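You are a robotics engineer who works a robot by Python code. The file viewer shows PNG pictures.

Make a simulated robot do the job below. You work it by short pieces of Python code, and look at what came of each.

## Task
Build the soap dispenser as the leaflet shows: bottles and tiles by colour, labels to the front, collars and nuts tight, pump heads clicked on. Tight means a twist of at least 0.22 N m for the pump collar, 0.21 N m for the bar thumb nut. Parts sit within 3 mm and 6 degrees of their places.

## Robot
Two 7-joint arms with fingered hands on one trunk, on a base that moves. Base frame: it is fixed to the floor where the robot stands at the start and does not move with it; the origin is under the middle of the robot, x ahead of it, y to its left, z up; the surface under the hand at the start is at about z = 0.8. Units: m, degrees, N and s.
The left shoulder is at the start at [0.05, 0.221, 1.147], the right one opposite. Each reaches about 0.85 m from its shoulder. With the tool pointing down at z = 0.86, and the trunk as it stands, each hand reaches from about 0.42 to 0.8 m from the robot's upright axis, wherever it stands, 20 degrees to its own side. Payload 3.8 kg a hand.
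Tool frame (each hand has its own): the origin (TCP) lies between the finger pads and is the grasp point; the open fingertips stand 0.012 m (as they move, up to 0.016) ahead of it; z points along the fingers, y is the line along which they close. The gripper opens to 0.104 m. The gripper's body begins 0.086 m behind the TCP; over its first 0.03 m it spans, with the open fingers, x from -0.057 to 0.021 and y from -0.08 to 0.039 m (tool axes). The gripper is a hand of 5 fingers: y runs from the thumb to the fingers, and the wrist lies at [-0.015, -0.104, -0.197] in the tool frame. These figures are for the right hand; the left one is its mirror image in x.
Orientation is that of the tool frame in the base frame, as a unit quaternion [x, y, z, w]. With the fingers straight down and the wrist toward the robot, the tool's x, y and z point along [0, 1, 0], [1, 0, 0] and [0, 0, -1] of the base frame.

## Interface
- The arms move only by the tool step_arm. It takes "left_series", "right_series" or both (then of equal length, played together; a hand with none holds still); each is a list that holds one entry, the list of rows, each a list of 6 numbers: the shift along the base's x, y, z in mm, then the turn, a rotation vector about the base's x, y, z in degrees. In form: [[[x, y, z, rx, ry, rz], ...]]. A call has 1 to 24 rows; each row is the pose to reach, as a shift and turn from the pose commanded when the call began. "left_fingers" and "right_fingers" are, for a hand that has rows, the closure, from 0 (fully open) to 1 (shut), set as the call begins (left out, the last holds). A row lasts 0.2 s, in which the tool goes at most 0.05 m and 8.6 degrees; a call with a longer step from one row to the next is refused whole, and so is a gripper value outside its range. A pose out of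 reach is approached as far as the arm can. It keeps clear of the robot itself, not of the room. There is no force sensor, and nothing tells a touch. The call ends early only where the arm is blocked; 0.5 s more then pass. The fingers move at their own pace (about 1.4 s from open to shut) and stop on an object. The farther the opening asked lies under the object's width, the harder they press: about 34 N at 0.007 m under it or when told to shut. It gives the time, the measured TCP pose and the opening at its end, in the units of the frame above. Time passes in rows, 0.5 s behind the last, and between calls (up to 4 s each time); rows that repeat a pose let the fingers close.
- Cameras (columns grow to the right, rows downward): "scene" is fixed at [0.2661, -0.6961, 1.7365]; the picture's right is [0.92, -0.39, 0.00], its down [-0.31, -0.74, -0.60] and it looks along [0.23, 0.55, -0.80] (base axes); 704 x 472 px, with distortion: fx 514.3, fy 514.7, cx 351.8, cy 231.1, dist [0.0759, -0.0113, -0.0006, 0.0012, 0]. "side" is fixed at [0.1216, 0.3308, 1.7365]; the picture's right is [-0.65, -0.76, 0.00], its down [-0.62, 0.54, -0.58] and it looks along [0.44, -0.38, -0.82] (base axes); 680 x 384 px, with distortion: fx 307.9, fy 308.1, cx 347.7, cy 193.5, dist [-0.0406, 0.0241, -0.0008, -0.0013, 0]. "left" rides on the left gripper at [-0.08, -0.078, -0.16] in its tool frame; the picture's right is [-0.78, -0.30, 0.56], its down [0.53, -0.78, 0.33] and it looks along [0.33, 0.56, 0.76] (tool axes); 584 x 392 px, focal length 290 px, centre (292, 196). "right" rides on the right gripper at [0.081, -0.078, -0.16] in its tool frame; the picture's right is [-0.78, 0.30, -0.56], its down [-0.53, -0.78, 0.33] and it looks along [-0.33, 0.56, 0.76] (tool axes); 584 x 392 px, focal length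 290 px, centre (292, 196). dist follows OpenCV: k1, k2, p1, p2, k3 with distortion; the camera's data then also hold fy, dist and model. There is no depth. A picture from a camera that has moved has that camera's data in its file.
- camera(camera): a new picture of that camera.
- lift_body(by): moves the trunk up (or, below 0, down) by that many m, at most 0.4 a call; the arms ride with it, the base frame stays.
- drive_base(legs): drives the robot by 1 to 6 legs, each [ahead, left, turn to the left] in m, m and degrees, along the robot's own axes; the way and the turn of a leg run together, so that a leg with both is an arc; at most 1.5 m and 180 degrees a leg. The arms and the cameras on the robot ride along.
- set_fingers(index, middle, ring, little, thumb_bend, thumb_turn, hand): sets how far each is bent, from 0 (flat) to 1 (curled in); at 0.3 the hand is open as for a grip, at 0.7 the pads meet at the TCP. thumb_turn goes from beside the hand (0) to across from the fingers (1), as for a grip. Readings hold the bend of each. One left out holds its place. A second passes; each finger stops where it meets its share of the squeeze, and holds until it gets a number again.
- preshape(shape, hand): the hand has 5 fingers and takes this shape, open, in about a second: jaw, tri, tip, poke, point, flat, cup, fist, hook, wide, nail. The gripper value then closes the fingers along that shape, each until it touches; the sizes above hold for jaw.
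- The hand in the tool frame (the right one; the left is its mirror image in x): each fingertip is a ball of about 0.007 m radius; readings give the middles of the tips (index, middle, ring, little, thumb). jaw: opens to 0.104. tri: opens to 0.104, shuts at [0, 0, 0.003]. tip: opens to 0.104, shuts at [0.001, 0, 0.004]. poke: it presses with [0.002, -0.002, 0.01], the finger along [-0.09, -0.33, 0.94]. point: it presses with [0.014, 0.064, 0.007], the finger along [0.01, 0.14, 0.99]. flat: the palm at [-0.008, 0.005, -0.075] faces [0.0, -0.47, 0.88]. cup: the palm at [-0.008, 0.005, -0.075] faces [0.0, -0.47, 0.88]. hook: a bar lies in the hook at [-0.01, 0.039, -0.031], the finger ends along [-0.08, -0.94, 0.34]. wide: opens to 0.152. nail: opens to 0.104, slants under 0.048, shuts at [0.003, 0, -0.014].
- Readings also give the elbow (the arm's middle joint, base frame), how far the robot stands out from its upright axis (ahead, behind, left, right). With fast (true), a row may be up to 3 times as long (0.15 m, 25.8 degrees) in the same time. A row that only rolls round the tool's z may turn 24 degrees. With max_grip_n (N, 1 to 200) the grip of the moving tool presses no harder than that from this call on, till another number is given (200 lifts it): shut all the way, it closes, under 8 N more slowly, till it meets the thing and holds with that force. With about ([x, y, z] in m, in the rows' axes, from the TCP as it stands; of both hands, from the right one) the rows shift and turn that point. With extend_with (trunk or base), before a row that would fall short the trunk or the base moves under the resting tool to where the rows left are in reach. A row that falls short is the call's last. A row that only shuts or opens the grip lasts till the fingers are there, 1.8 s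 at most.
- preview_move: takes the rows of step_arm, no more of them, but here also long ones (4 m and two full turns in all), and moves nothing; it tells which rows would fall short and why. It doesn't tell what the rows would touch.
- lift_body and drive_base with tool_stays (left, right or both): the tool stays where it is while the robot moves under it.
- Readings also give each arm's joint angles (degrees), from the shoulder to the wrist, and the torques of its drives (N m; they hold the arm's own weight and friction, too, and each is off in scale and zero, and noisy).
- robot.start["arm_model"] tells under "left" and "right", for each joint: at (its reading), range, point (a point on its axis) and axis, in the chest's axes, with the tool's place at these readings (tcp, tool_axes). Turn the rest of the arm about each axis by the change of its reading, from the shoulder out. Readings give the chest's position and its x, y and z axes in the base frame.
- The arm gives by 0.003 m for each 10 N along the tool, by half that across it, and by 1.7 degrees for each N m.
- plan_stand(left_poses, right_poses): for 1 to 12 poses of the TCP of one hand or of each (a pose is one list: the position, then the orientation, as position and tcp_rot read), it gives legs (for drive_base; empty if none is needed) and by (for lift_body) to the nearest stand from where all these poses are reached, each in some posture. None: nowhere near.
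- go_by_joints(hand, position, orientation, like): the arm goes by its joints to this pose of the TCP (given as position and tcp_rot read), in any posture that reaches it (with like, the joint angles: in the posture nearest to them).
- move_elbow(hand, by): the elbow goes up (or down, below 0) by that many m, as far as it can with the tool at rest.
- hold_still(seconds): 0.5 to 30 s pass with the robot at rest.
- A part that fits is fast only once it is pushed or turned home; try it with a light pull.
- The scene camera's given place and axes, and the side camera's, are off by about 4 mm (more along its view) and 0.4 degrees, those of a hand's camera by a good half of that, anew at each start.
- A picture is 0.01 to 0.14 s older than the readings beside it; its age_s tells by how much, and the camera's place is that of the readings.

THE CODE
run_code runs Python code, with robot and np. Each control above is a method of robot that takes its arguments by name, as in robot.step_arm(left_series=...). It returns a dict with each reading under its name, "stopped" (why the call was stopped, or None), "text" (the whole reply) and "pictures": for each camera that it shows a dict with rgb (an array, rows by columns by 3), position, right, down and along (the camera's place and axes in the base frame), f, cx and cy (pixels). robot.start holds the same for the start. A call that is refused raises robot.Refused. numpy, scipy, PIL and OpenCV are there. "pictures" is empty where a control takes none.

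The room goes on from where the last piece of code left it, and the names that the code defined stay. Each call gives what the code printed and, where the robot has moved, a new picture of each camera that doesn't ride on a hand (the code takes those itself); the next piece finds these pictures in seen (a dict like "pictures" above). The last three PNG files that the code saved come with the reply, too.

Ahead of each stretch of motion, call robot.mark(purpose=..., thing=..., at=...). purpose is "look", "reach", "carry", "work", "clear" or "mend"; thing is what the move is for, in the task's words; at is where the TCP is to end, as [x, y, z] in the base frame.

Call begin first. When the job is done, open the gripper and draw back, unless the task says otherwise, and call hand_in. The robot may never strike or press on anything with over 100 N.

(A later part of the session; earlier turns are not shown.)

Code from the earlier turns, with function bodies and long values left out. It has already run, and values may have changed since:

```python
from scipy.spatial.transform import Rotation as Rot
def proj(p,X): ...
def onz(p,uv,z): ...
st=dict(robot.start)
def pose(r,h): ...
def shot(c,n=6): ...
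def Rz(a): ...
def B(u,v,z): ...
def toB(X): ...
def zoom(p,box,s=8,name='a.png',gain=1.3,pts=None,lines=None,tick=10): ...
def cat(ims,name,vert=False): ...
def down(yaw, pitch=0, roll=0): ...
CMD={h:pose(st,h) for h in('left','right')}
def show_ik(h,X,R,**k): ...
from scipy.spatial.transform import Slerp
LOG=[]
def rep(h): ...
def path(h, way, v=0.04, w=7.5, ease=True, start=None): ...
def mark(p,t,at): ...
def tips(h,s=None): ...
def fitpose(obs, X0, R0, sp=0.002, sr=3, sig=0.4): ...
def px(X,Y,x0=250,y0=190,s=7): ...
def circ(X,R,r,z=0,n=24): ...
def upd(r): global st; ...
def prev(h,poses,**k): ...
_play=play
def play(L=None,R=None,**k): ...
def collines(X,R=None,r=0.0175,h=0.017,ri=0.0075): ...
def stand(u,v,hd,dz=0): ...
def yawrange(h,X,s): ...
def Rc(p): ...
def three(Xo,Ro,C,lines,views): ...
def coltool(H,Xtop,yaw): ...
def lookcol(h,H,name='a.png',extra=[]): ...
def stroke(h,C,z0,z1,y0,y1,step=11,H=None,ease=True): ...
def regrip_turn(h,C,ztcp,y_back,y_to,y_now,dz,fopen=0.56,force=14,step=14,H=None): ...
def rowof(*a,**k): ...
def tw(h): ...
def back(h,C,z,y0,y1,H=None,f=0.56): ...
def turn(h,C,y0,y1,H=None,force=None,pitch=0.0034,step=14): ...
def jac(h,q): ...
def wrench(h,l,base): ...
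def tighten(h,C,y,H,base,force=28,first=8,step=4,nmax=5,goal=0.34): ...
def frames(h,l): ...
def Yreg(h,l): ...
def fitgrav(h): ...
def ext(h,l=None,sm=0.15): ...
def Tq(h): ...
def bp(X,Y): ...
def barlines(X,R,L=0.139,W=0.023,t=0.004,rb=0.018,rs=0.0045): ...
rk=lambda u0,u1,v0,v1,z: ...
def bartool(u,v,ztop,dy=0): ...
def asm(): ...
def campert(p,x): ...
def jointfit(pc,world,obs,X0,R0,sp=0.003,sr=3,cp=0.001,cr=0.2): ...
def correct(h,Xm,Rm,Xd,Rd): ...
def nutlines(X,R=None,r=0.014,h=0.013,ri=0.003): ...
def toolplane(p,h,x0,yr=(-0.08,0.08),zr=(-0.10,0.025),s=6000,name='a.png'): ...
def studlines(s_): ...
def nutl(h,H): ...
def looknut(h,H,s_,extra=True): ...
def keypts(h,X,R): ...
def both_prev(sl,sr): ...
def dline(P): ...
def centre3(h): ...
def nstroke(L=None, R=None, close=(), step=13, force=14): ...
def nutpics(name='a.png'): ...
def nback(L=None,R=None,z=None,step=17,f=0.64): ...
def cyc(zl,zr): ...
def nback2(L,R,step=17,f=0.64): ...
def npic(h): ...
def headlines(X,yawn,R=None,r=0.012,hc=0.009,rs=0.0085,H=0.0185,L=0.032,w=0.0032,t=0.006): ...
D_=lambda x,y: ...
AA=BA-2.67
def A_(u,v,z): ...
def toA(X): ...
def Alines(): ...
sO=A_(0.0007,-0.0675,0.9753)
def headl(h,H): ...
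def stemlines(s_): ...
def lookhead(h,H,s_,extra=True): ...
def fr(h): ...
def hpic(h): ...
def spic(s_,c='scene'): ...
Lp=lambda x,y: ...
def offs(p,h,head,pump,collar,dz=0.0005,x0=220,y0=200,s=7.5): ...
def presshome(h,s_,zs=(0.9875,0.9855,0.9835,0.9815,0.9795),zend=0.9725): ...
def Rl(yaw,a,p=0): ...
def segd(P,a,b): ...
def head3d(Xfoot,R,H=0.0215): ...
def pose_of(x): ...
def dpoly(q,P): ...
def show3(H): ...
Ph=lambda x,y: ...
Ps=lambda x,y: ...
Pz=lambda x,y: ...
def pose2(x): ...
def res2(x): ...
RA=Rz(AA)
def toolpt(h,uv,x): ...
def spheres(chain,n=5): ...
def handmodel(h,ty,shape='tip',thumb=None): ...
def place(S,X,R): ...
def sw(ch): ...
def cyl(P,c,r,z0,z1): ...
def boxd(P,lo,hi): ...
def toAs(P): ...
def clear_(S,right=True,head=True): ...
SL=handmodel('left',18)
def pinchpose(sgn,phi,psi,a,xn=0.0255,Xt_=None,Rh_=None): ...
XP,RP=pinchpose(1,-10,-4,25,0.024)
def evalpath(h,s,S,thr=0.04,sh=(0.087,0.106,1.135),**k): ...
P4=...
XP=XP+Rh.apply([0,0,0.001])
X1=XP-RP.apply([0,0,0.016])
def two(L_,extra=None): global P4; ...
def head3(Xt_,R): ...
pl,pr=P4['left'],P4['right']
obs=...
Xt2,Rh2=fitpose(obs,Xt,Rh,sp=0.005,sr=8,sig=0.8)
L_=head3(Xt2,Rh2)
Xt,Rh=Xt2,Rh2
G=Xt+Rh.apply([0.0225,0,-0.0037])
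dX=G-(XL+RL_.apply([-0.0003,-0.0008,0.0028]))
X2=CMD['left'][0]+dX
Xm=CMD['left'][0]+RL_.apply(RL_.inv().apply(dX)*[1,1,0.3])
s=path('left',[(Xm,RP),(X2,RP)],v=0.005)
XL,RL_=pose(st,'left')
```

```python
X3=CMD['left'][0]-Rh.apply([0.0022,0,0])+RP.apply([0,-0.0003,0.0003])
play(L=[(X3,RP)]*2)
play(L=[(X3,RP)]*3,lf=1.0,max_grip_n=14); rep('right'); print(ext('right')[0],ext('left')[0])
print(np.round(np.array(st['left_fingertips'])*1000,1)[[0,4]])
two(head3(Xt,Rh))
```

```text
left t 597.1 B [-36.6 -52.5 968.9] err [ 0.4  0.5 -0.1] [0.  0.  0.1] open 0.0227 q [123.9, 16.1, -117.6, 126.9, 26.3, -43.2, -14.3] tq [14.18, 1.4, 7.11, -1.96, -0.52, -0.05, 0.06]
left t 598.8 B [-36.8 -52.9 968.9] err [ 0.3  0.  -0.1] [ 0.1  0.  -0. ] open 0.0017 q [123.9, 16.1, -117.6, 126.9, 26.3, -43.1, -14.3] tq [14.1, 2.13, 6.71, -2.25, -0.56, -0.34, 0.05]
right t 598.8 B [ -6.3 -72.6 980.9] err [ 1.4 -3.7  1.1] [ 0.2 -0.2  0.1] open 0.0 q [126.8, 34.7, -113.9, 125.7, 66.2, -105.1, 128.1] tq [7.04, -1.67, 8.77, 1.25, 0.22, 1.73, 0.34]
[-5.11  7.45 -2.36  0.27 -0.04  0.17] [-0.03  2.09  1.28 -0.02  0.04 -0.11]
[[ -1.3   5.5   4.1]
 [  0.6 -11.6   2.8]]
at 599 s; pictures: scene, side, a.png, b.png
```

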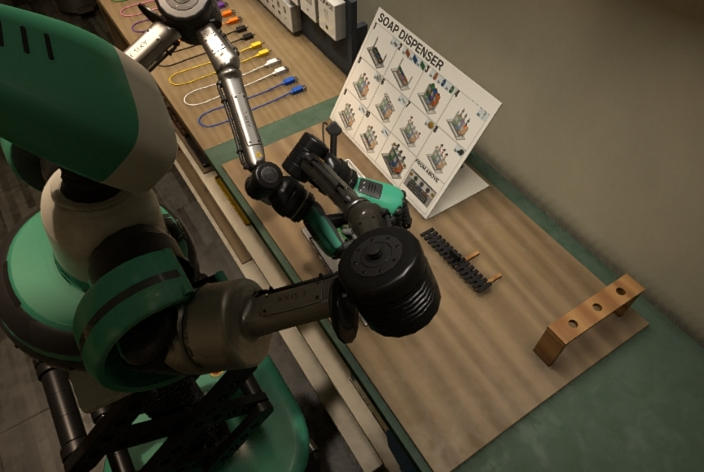

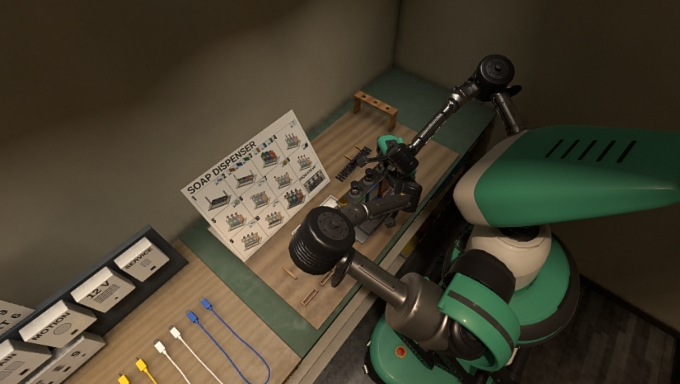

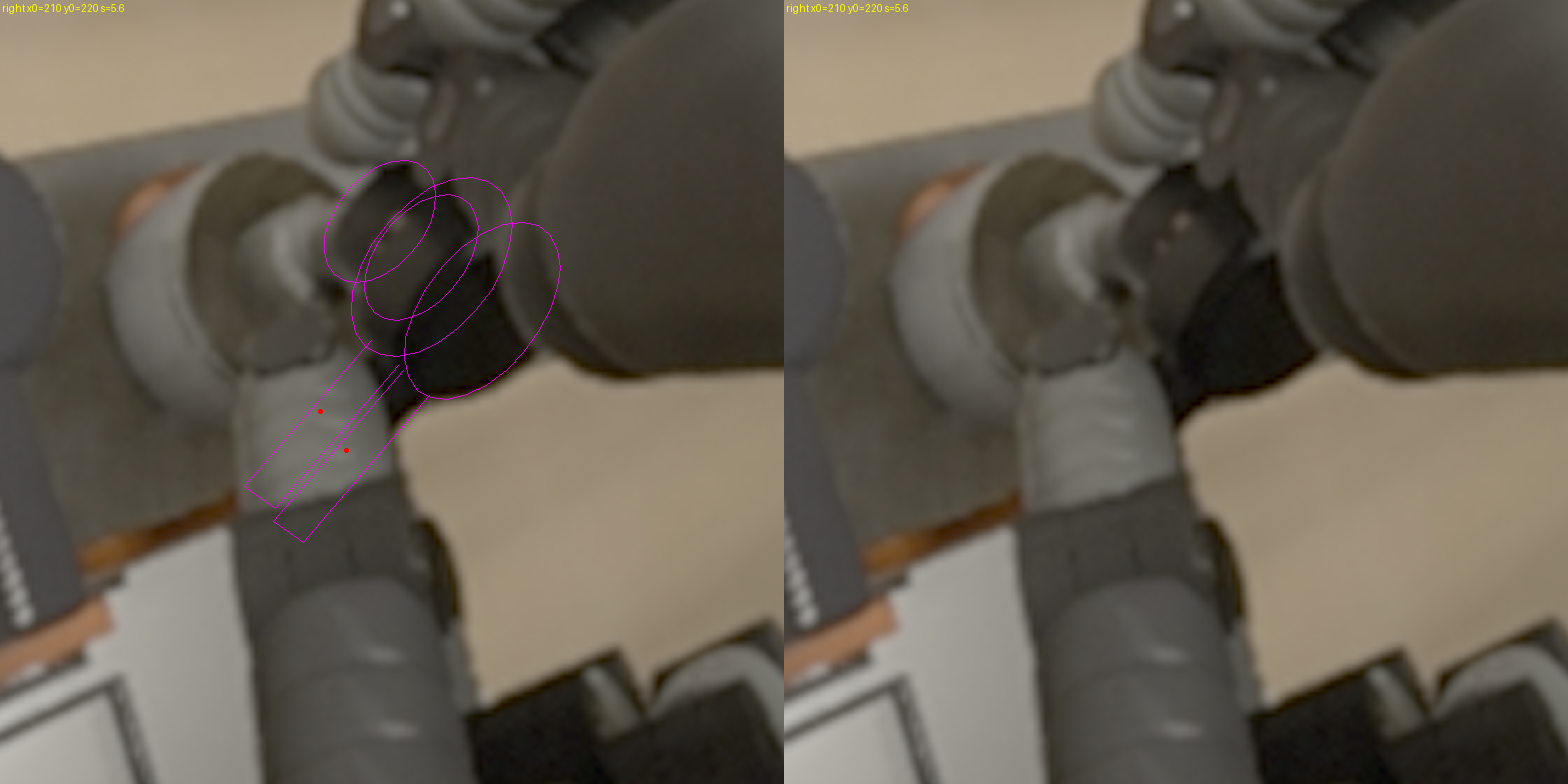

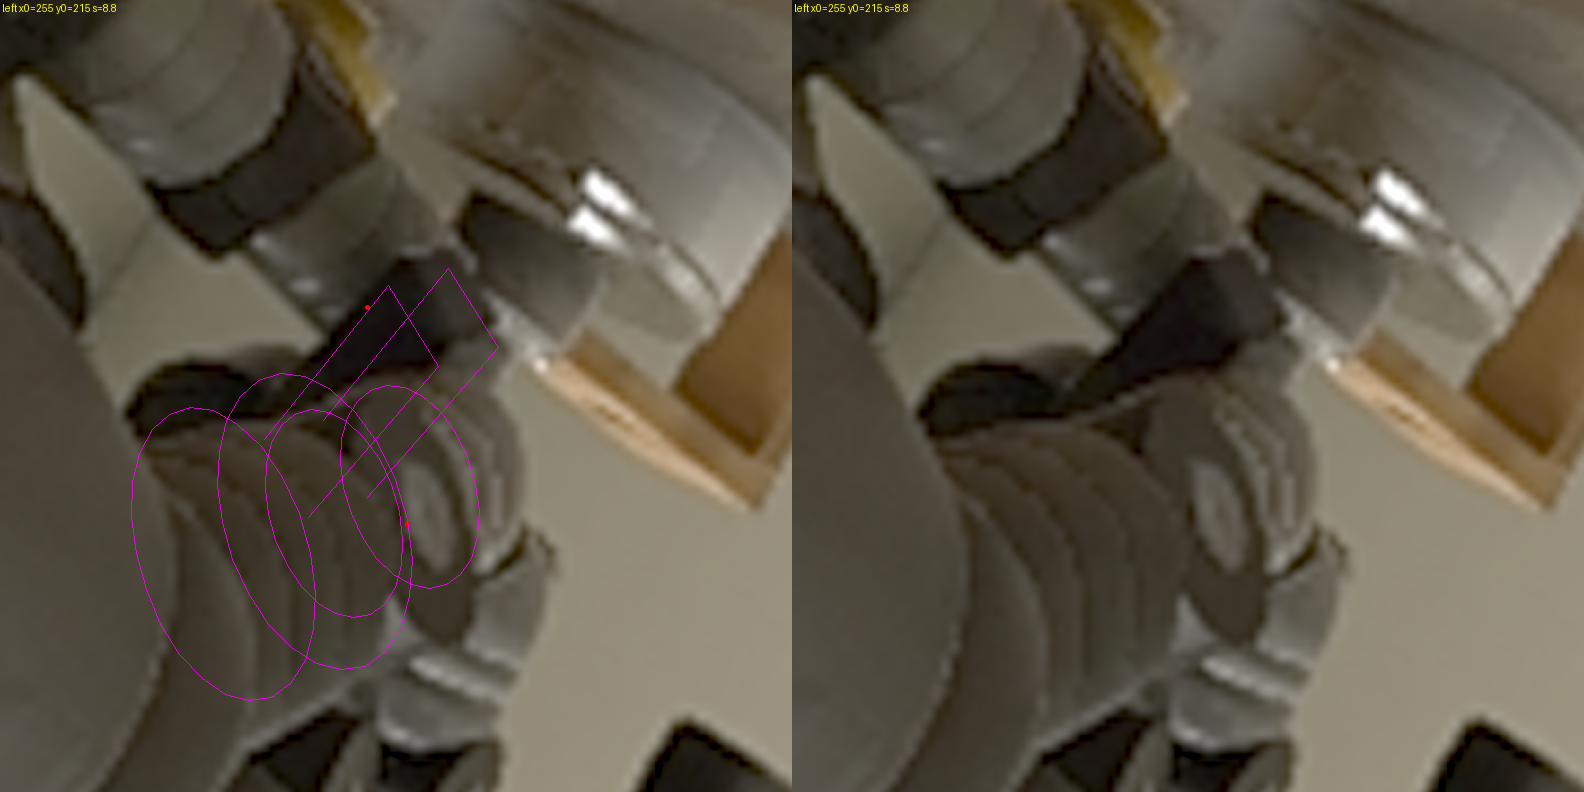

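```python
X0,R0=CMD['right']
way=[(X0+RA.apply([0.003,-0.006,0.001]),R0),(X0+RA.apply([0.008,-0.010,0.008]),R0),(X0+RA.apply([0.016,-0.014,0.022]),R0)]
s=path('right',way,v=0.005); print(len(s))
play(R=s); rep('left'); print(ext('right')[0],ext('left')[0])
print(np.round(np.array(st['left_fingertips'])*1000,1)[[0,4]])
two(head3(Xt,Rh)+stemlines(sO))
```

```text
8
right t 600.8 B [   8.2  -85.6 1001.5] err [ 0.2 -2.1 -0.3] [0.3 0.1 0.2] open 0.0 q [128.6, 37.7, -113.0, 124.0, 66.2, -104.1, 122.7] tq [9.0, 0.43, 8.05, -1.85, -0.41, -0.54, 0.2]
left t 600.8 B [-36.8 -52.3 968.8] err [ 0.1  0.6 -0.2] [0.  0.  0.1] open 0.0009 q [124.0, 16.1, -117.6, 126.9, 26.3, -43.1, -14.4] tq [13.54, 2.31, 5.18, -2.3, -0.26, -0.51, 0.16]
[-1.98 -1.13  3.23  0.17  0.1   0.07] [ 0.88  3.21 -1.25 -0.09 -0.   -0.13]
[[ -0.9   7.4   4.8]
 [  0.5 -10.5   3. ]]
at 601 s; pictures: scene, side, a.png, b.png
```

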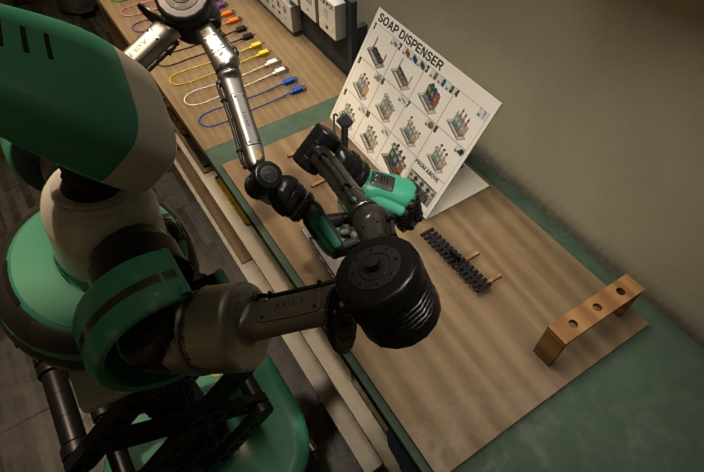

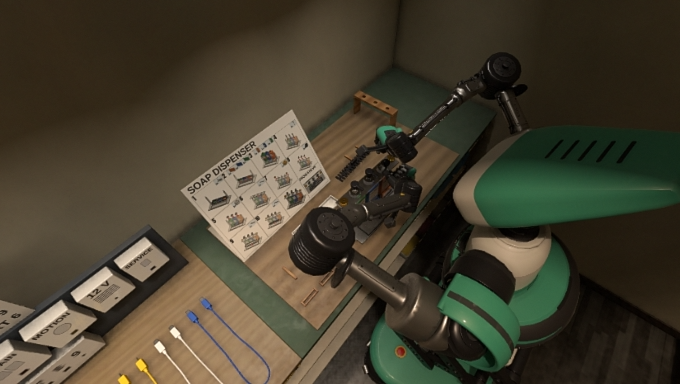

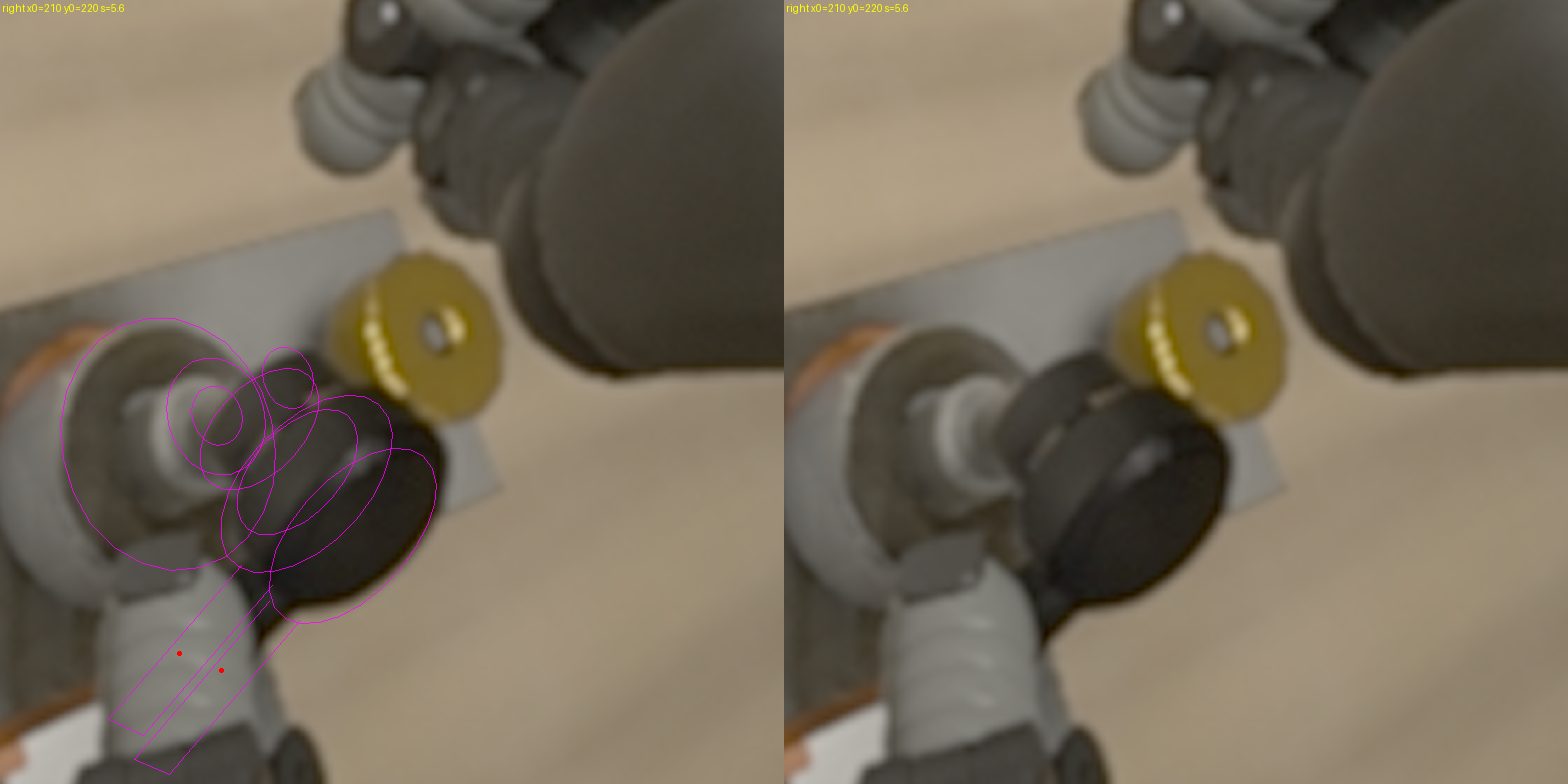

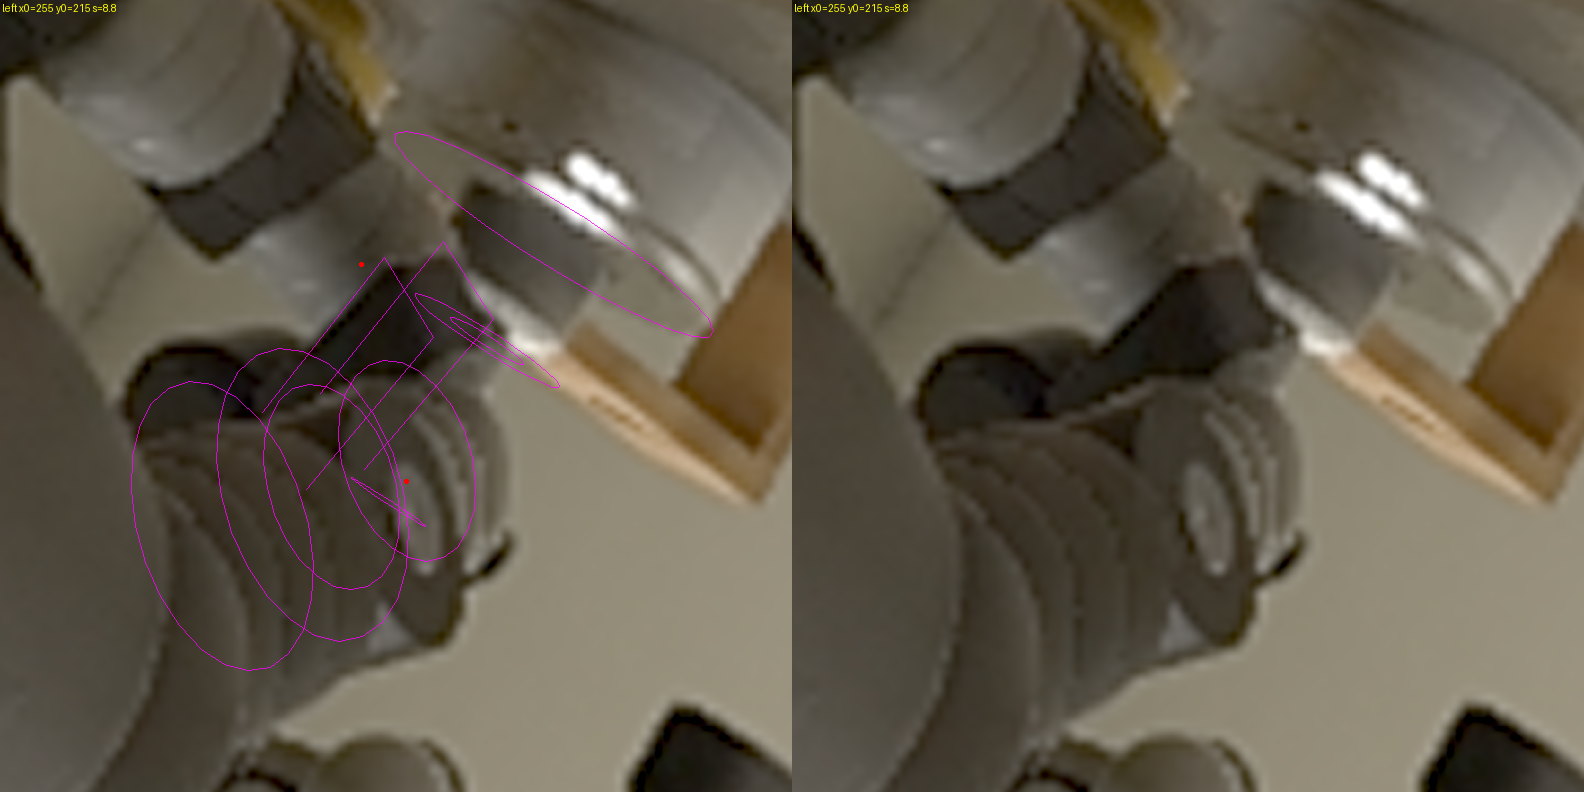

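```python
XR,RR=pose(st,'right')
SR=place(handmodel('right',1,'tri',thumb=[((0,-17,-77),18),((1,-25,-47),13),((1,-1,-14),8.5),((1.4,9,-5.7),7)]),XR,RR)
SLc=handmodel('left',9)
X0,R0=CMD['left']
way=[(X0+RA.apply([-0.005,0.0005,0.0055]),R0),(X0+RA.apply([-0.016,0.001,0.008]),R0)]
s=path('left',way,v=0.004)
print([{k:round(v*1000) for k,v in clear_(place(SLc,X,R),head=False).items() if v<0.02} for X,R in s])
play(L=s); print(ext('left')[0]); print(np.round(np.array(st['left_fingertips'])*1000,1)[[0,4]])
d_=pose(st,'left')[0]-X0
P4={c:shot(c,6) for c in ('left','right','side')}
L_=head3(Xt+d_,Rh)+stemlines(sO)
cat([zoom(P4['right'],(200,260,330,390),6,None,gain=1.9,lines=L_,pts=tips('left')[[0,4]]),zoom(P4['right'],(200,260,330,390),6,None,gain=1.9)],'a.png')
cat([zoom(P4['left'],(255,215,345,305),8.8,None,gain=1.9,lines=L_,pts=tips('left')[[0,4]]),zoom(P4['left'],(255,215,345,305),8.8,None,gain=1.9)],'b.png')
```

```text
[{'bar': 18, 'collar': 15, 'heads': 15}, {'collar': 18, 'heads': 17}, {'heads': 19}, {}, {}, {}, {}]
left t 603.4 B [-52.7 -50.6 978. ] err [0.2 0.6 1. ] [ 0.1 -0.   0.1] open 0.0 q [125.1, 16.2, -116.2, 129.6, 27.8, -45.4, -13.9] tq [13.59, 1.56, 7.2, -2.36, -0.54, 0.01, 0.09]
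[ 0.24 -0.46  0.84  0.04  0.13  0.01]
[[-3.4 -3.7  0.2]
 [ 5.9  0.   0. ]]
at 603 s; pictures: scene, side, a.png, b.png
```

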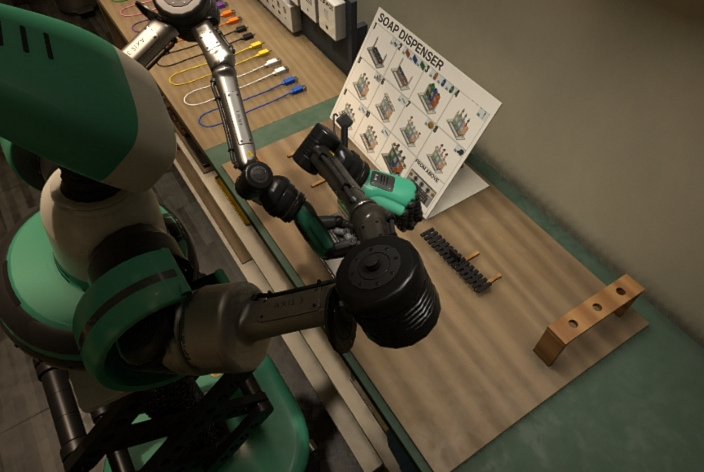

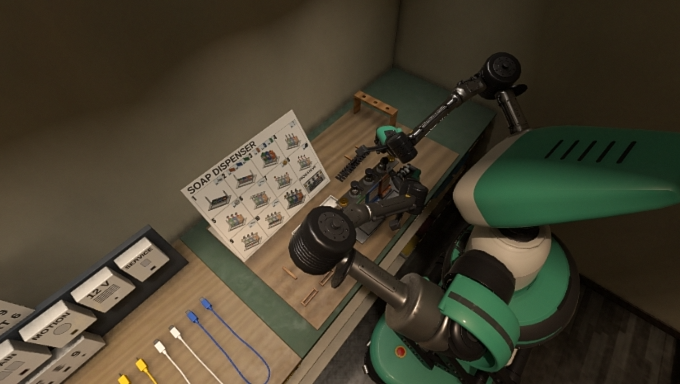

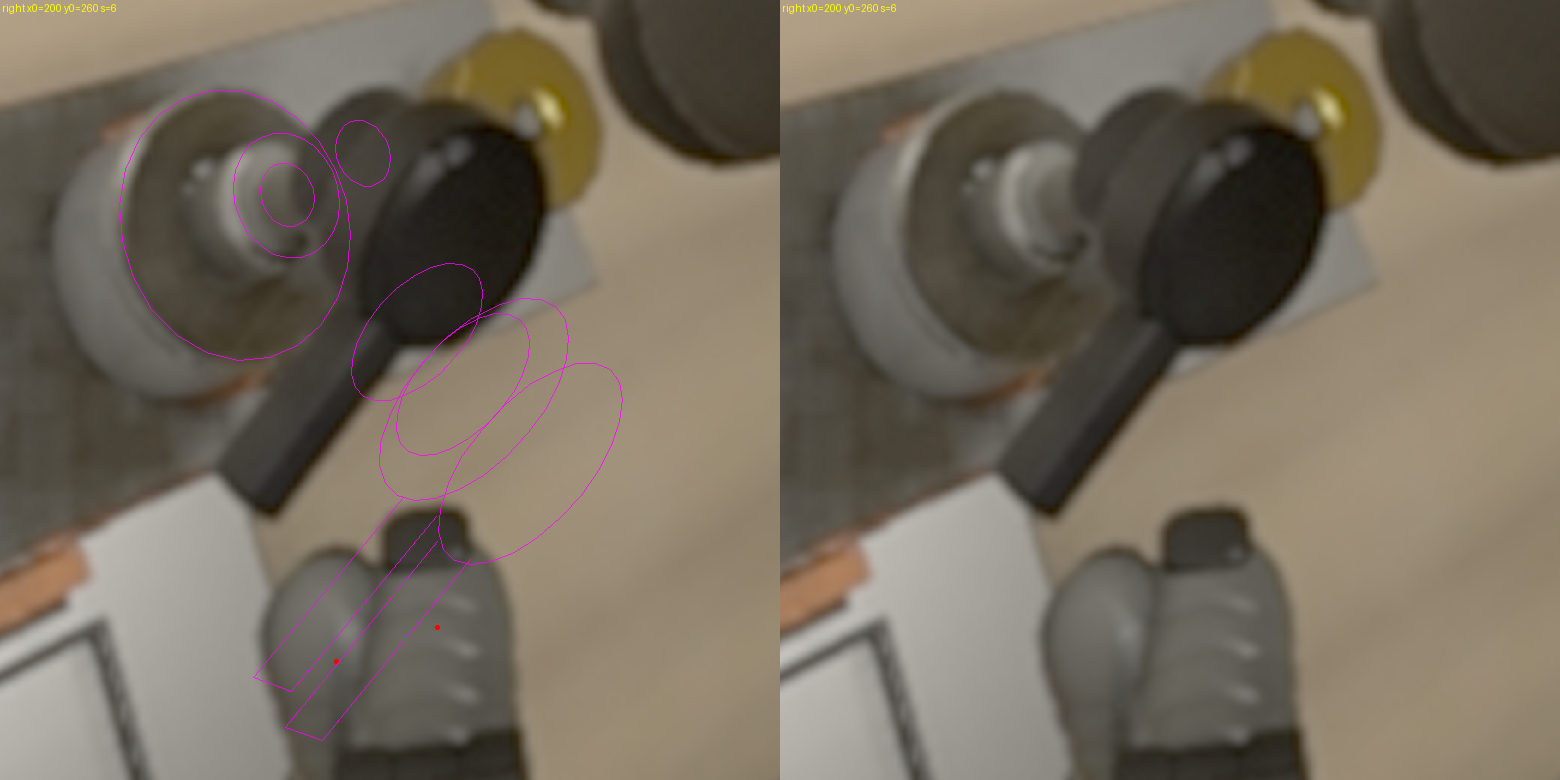

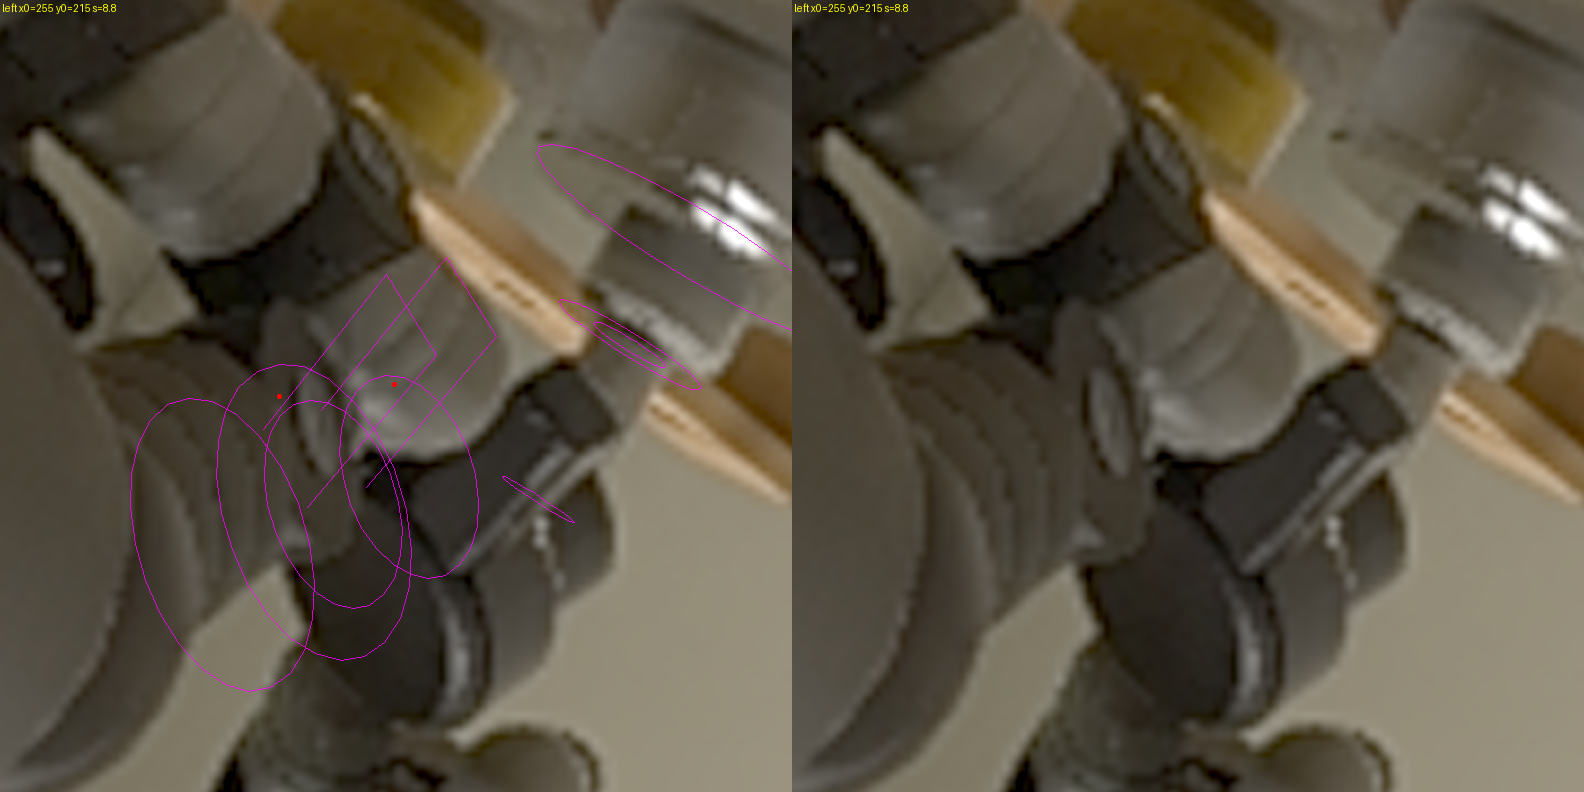

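```python
pl,pr=P4['left'],P4['right']
obs=[(pl,[0.032,0,-0.0037],px(568,405,255,215,8.8)),(pl,[0,0,0],px(385,592,255,215,8.8)),
     (pr,[0.032,0,-0.0037],px(245,493,200,260,6)),(pr,[0,0,0],px(452,235,200,260,6)),(pr,[0,0,-0.0203],px(355,162,200,260,6)),(pl,[0,0,-0.0203],px(556,505,255,215,8.8))]
Xt2,Rh2=fitpose(obs,Xt,Rh,sp=0.01,sr=20,sig=0.8)
print('top',toA(Xt2),'foot',toA(Xt2+Rh2.apply([0,0,-0.0203])),'axes A',(RA.inv()*Rh2).as_matrix().T.round(2),'tilt',np.degrees(np.arccos(Rh2.apply([0,0,1])[2])))
print('stem top in head',Rh2.inv().apply(np.r_[sO[:2],0.9753]-Xt2))
L_=head3(Xt2,Rh2)+stemlines(sO)
cat([zoom(pr,(200,260,330,390),6,None,gain=1.9,lines=L_),zoom(pl,(275,235,345,305),11,None,gain=1.9,lines=L_)],'a.png')
cat([zoom(pl,(295,245,345,300),14,None,gain=2.2),zoom(pr,(225,265,300,330),11,None,gain=2.4)],'b.png')
```

```text
fit [-7.9 -3.7 -2.2] [ 6.1 -8.1 -1. ] res px [ 0.3 -0.2  0.2  0.8  0.1 -0.1  1.1  0.5 -1.  -0.4 -0.3 -0.7]
top [-0.0124 -0.0639  0.9901] foot [ 0.0006 -0.0658  0.9746] axes A [[-0.53  0.67 -0.52]
 [-0.56 -0.74 -0.38]
 [-0.64  0.1   0.76]] tilt 40.16823473330711
stem top in head [-0.0016  0.0009 -0.02  ]
at 603 s; pictures: a.png, b.png
```

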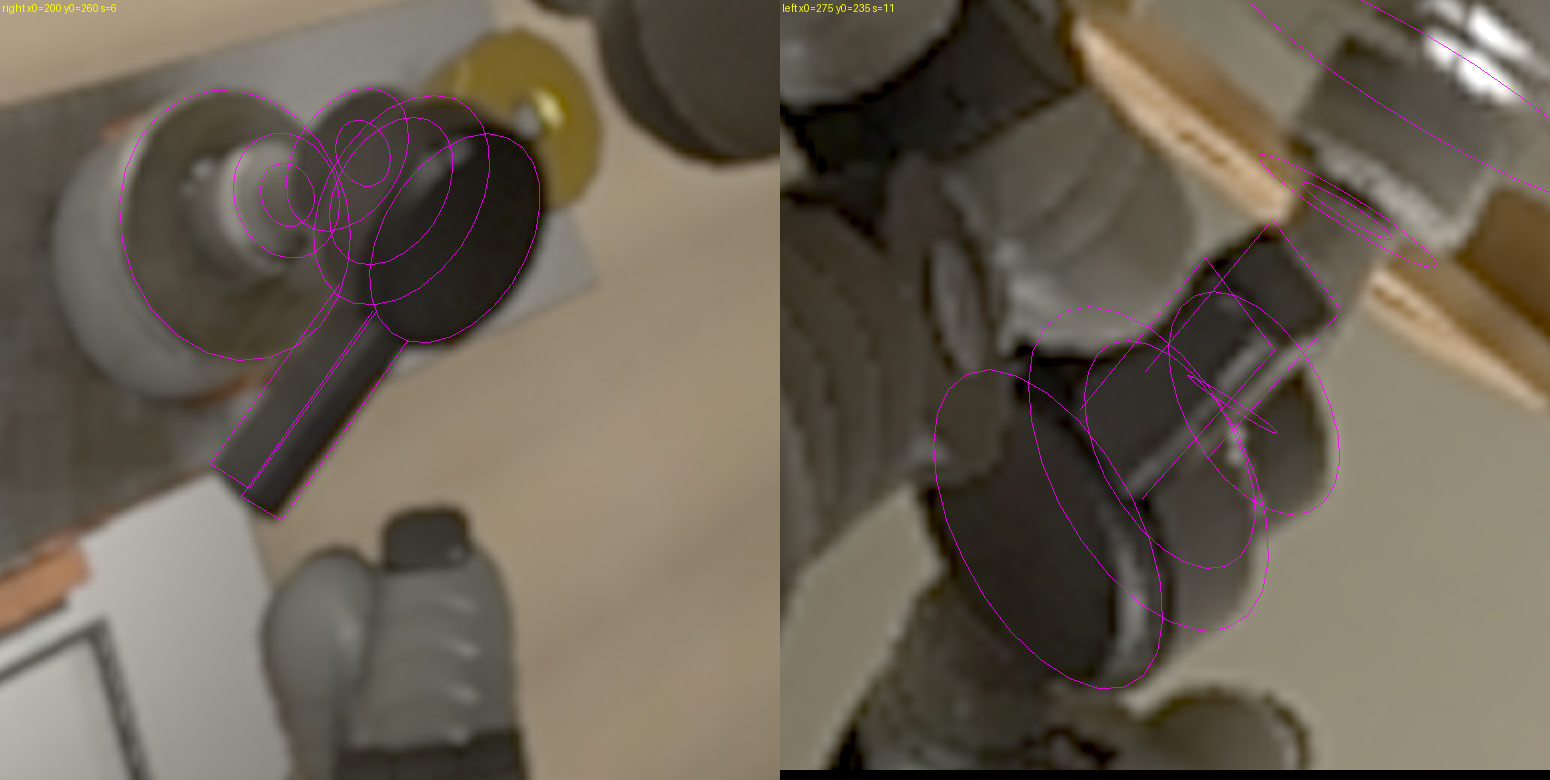

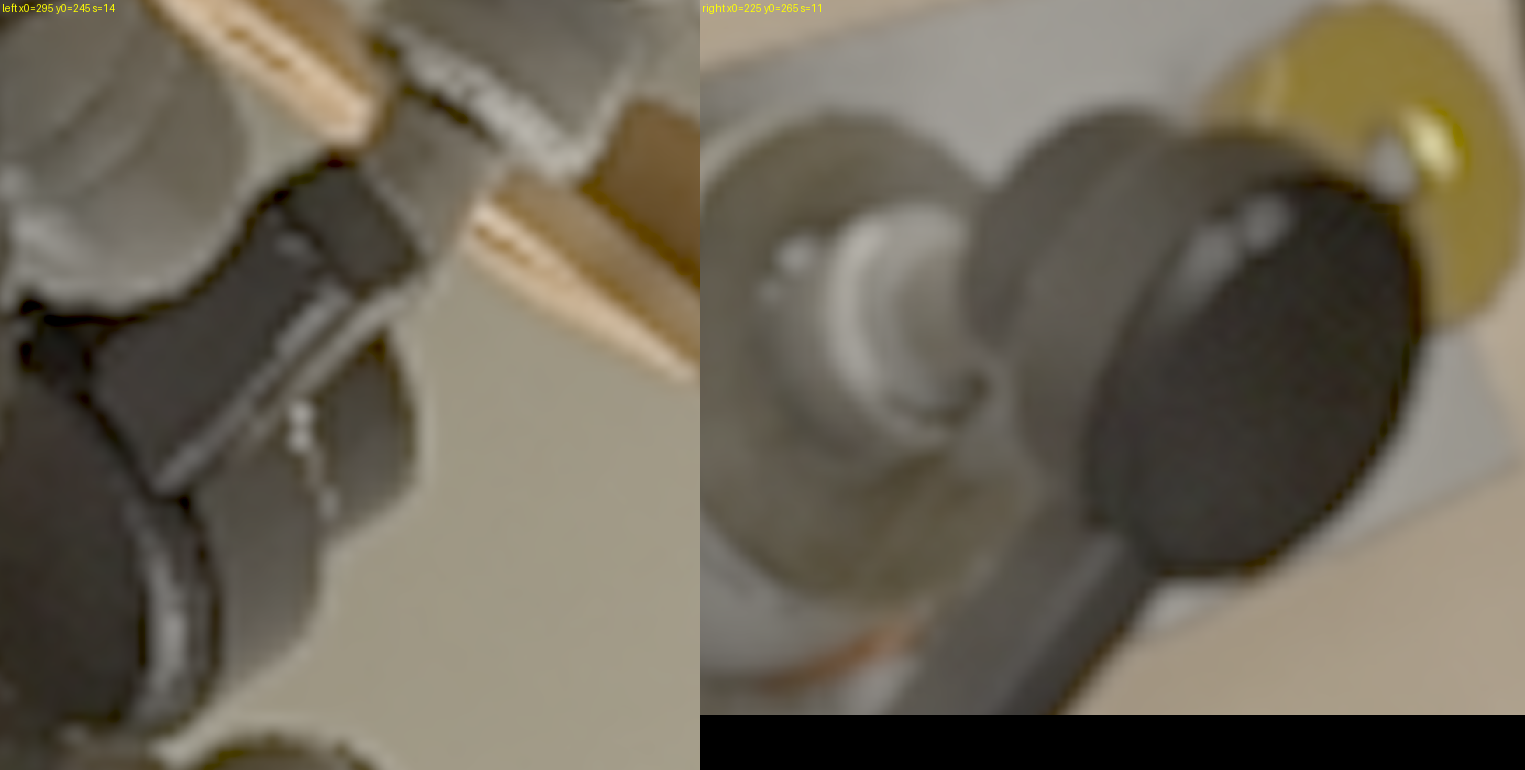

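```python
Xt,Rh=Xt2,Rh2
def capgrip(Xt_,Rh_,ang=112,dz=-0.0023,cy=0.0):
    y=np.array([np.cos(np.radians(ang)),np.sin(np.radians(ang)),0]); z=np.array([0,0,-1.])
    R=Rh_*Rot.from_matrix(np.c_[np.cross(y,z),y,z]); return Xt_+Rh_.apply([0,0,dz])-R.apply([0,cy,0]),R
# earlier head grips: where the three tips' centre lay
for l in LOG:
    for h in ('left','right'):
        if l.get(h+'_shape')=='tri' and l['t']>520 and 0.012<l[h+'_opening']<0.024 and 0.98<l[h+'_position'][2]<1.01:
            ft=np.array(l[h+'_fingertips'])[[0,1,4]]; A=2*(ft[1:,:2]-ft[0,:2]); b=(ft[1:,:2]**2).sum(1)-(ft[0,:2]**2).sum(); c=np.linalg.solve(A,b)
            yv=pose(l,h)[1].apply([0,1,0])
            print(h,round(l['t']),l[h+'_opening'],(toA(l[h+'_position'])*1000).round(1),'c',(c*1000).round(1),'r %.1f'%(1000*np.linalg.norm(ft[0,:2]-c)),'z',(ft[:,2]*1000).round(1),'yaw %.0f'%np.degrees(np.arctan2(yv[1],yv[0])))
XG,RG=capgrip(Xt,Rh)
STri=handmodel('left',27,'tri')
print({k:round(v*1000) for k,v in clear_(place(STri,XG,RG),right=False).items()}); show_ik('left',XG,RG); show_ik('left',XG-RG.apply([0,0,0.04]),RG)
XV,RV=capgrip(np.r_[sO[:2],0.995],Rz(AA+180)); show_ik('left',XV,RV); print(np.degrees((RV*RG.inv()).magnitude()),np.degrees((RG*CMD['left'][1].inv()).magnitude()))
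print({k:round(v*1000) for k,v in clear_(place(STri,XV-[0,0,0.01],RV),right=False,head=False).items()})
sr=path('right',[(A_(0.035,-0.125,1.02),down(-20,10)),(B(0.08,-0.27,0.95),down(20))],v=0.035); prev('right',sr); print(len(sr))
for uv in ((705/1.3,470/1.3),(812/1.3,405/1.3)): print(toB(onz(seen['scene'],uv,0.81)))
```

```text
left 543 0.0167 [  -2.1   66.3 1009.7] c [0.3 0.5] r 17.8 z [4.5 4.7 1.8] yaw 69
left 544 0.0155 [  3.5  65.7 999.6] c [-0.2  0.3] r 17.7 z [4.5 3.4 1.8] yaw 69
left 545 0.0155 [  1.1  67.6 990.9] c [-0.2  0.3] r 17.7 z [4.5 3.4 1.8] yaw 70
left 546 0.0154 [  1.5  68.3 989. ] c [-0.4  0.3] r 17.7 z [4.5 3.  2.7] yaw 70
left 547 0.0154 [  2.7  68.5 986.4] c [-1.5 -0. ] r 17.4 z [4.5 2.3 2.7] yaw 70
left 547 0.0155 [  2.1  68.3 984. ] c [-0.1  0.4] r 17.8 z [4.5 3.  2.7] yaw 70
left 548 0.0152 [  2.3  68.3 983.5] c [-1.1  0.1] r 17.5 z [4.5 3.2 2.7] yaw 70
left 549 0.0154 [  2.2  67.4 982.6] c [-1.1  0.1] r 17.5 z [4.5 3.2 2.7] yaw 70
left 549 0.0154 [  2.2  67.3 982.4] c [-1.1  0.1] r 17.5 z [4.5 3.2 2.7] yaw 69
left 550 0.0151 [  1.7  68.6 983.4] c [0.4 1.5] r 17.1 z [4.5 2.  3. ] yaw 69
left 551 0.0146 [  1.2  67.2 985.8] c [-0.1  1.3] r 16.9 z [4.5 4.3 3. ] yaw 69
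left 552 0.0146 [  1.3  68.3 983.5] c [-0.1  1.3] r 16.9 z [4.5 4.3 3. ] yaw 69
right 558 0.0176 [   3.1    0.9 1005.6] c [-3.4 -1.4] r 17.4 z [4.2 4.3 3.4] yaw -65
right 559 0.0178 [  2.4   0.  989.7] c [-3.4 -1.4] r 17.4 z [4.2 4.3 3.4] yaw -64
right 560 0.016 [  1.1   0.  984.2] c [-0.8 -0.8] r 17.0 z [3.  3.  2.2] yaw -64
right 561 0.0167 [  1.4   1.4 982.8] c [-1.4 -1. ] r 17.0 z [2.5 3.  1.9] yaw -64
right 562 0.0151 [  1.7  -0.4 984.9] c [-0.9  0. ] r 17.3 z [3.5 3.7 2.5] yaw -64
right 563 0.0158 [  1.2   0.2 982.8] c [-2.3 -0. ] r 17.2 z [4.3 4.4 1.8] yaw -64
right 580 0.0172 [   3.4  -68.2 1001.2] c [-2. -1.] r 16.5 z [3.3 3.1 2.1] yaw -47
right 582 0.0169 [  3.1 -66.2 988.6] c [-0.7 -0.8] r 16.7 z [4.3 4.1 2.1] yaw -47
right 583 0.0163 [  3.1 -67.6 985.8] c [-0.9 -1.5] r 16.6 z [4.2 3.1 3.9] yaw -47
{'bar': 37, 'board': 149, 'collar': 24, 'nut': 31, 'heads': 14, 'body': 9}
left [ 0.544 -0.186  0.988] [ 121.   17. -106.  109.   84.  -34.  -28.] err 0.000 0.0 elbow [0.34 0.21 1.24]
left [ 0.518 -0.186  1.019] [ 125.   20. -103.  113.   86.  -37.  -25.] err 0.000 0.0 elbow [0.33 0.22 1.26]
left [ 0.556 -0.188  0.993] [111.  14. -94.  91.  97. -52.   8.] err 0.000 0.0 elbow [0.36 0.2  1.19]
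59.14581854059477 46.50003433193093
{'bar': 40, 'board': 152, 'collar': 26, 'nut': 24, 'heads': 17}
every row is in reach
9
[ 0.1286 -0.386   0.81  ]
[ 0.34   -0.3971  0.81  ]
at 603 s; pictures: scene, side
```

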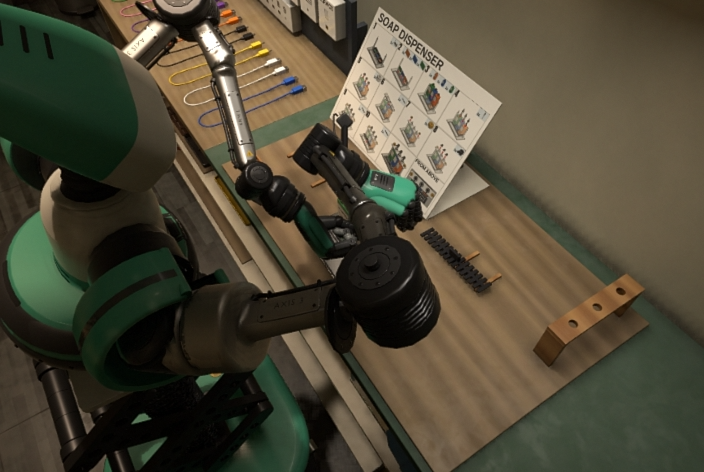

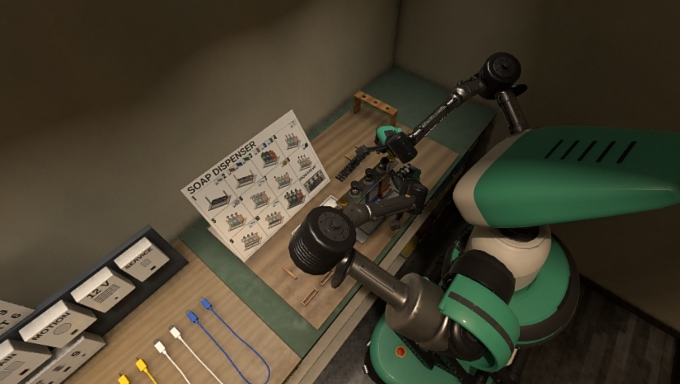

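```python
X0,R0=CMD['left']
XGp=XG-RG.apply([0,0,0.032])
sr=path('right',[(A_(0.035,-0.125,1.02),down(-20,10)),(B(0.08,-0.27,0.95),down(20))],v=0.028)
sl_=path('left',[(X0+RA.apply([-0.012,0,0.004]),R0)],v=0.003,ease=False)
sl_+=path('left',[(A_(-0.05,-0.058,1.003),Slerp([0,1],Rot.concatenate([R0,RG]))(0.55)),(XGp,RG)],v=0.012,w=6,start=sl_[-1])
print(len(sr),len(sl_))
SRm=handmodel('right',1,'tri'); n=max(len(sr),len(sl_)); a=sl_+[sl_[-1]]*(n-len(sl_)); b=sr+[sr[-1]]*(n-len(sr))
out=[]
for (X,R),(X_,R_) in zip(a,b):
    SR=place(SRm,X_,R_); out.append({k:round(v*1000) for k,v in clear_(place(SLc,X,R)).items() if v<0.03})
print(out)
if both_prev(a,b) and min(min(o.values(),default=99) for o in out)>=8:
    mark('mend','pump head',XG)
    play(L=a,R=b)
    upd(robot.preshape(shape='tri',hand='left'))
    rep('left')
    P4={c:shot(c,6) for c in ('left','scene','side')}
    L_=head3(Xt,Rh)+stemlines(sO)
    cat([zoom(P4['left'],(270,230,370,330),7.8,None,gain=1.9,lines=L_),zoom(P4['left'],(270,230,370,330),7.8,None,gain=1.9)],'a.png')
    ims=[]
    for c,sc in (('scene',14),('side',18)):
        q=P4[c]; uv=proj(q,Xt); hw=int(400/sc)
        ims.append(zoom(q,(int(uv[0])-hw,int(uv[1])-hw,int(uv[0])+hw,int(uv[1])+hw),sc,None,gain=1.6,lines=L_))
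    cat(ims,'b.png')
```

```text
10 15
[{'heads': 26, 'body': 20}, {'heads': 28, 'body': 22}, {'heads': 29, 'body': 24}, {'body': 27}, {'body': 29}, {'body': 28}, {'body': 26}, {'body': 25}, {'body': 25}, {'body': 25}, {'body': 23}, {'body': 21}, {'body': 20}, {'body': 19}, {'body': 19}]
every row is in reach
Traceback (most recent call last):
  File "code270", line 14, in <module>
    play(L=a,R=b)
    ~~~~^^^^^^^^^
  File "code73", line 13, in play
    if L and len(L)>1: check('left',L)
                       ~~~~~^^^^^^^^^^
  File "code73", line 9, in check
    if not t.startswith('every row'): raise RuntimeError('not moved: '+t)
                                      ^^^^^^^^^^^^^^^^^^^^^^^^^^^^^^^^^^^
RuntimeError: not moved: left hand would fall short: row 10, 11, 12, 13, 14, 15 (row 10: the arm would meet the other arm; short by 0.005 m and 4.0 degrees; the last pose is in reach with the trunk moved by 0.1 m; with extend_with the robot looks for a place from which the rows are in reach)
at 603 s; pictures: scene, side
```

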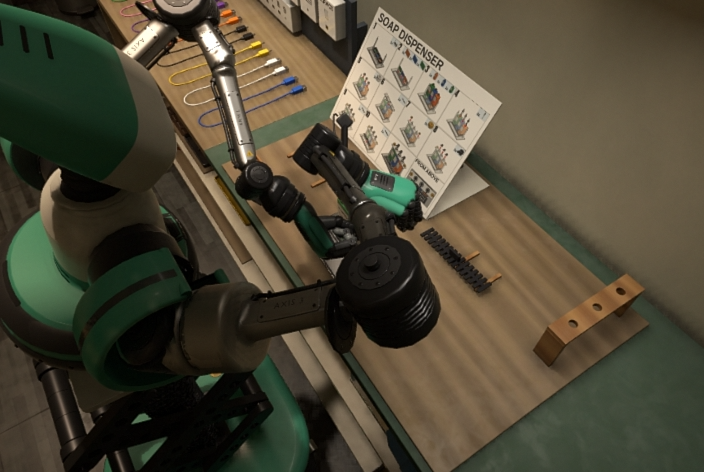

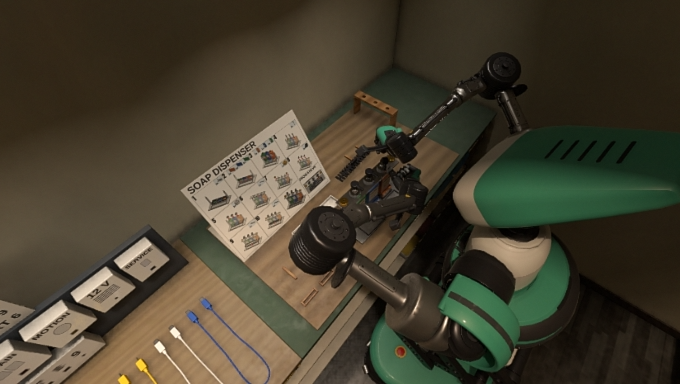

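```python
_play(L=a,R=b)
print(st['stopped'],st['short'])
upd(robot.preshape(shape='tri',hand='left'))
rep('left')
def lookL(L_,box=(270,230,370,330),Xc=None):
    global P4
    P4={c:shot(c,6) for c in ('left','scene','side')}
    sc=780/(box[2]-box[0])
    cat([zoom(P4['left'],box,sc,None,gain=1.9,lines=L_),zoom(P4['left'],box,sc,None,gain=1.9)],'a.png')
    ims=[]
    for c,sc in (('scene',14),('side',18)):
        q=P4[c]; uv=proj(q,Xt if Xc is None else Xc); hw=int(400/sc)
        ims.append(zoom(q,(int(uv[0])-hw,int(uv[1])-hw,int(uv[0])+hw,int(uv[1])+hw),sc,None,gain=1.6,lines=L_))
    cat(ims,'b.png')
lookL(head3(Xt,Rh)+stemlines(sO))
```

```text
left t 606.9 B [ -39.8  -66.5 1013.7] err [ 0.  -1.4  0.9] [ 0.1  0.1 -0. ] open 0.0 q [128.2, 18.0, -107.2, 112.2, 88.0, -33.0, -25.3] tq [14.33, 1.46, 7.51, -3.27, -0.27, 0.76, 0.15]
right t 606.9 B [  80.7 -271.4  952.5] err [ 0.9 -1.2  2.5] [0.1 0.1 0.1] open 0.0 q [128.4, 76.7, -121.3, 104.3, 83.5, -50.9, 20.8] tq [7.53, -4.19, 10.45, -0.23, -0.04, 1.05, 0.2]
None []
left t 607.9 B [ -39.4  -66.5 1013.4] err [ 0.4 -1.3  0.6] [ 0.2 -0.  -0. ] open 0.0984 q [128.2, 18.0, -107.2, 112.1, 88.0, -33.0, -25.3] tq [14.59, 1.87, 7.77, -3.44, -0.18, 0.91, 0.06]
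at 608 s; pictures: scene, side, a.png, b.png
```

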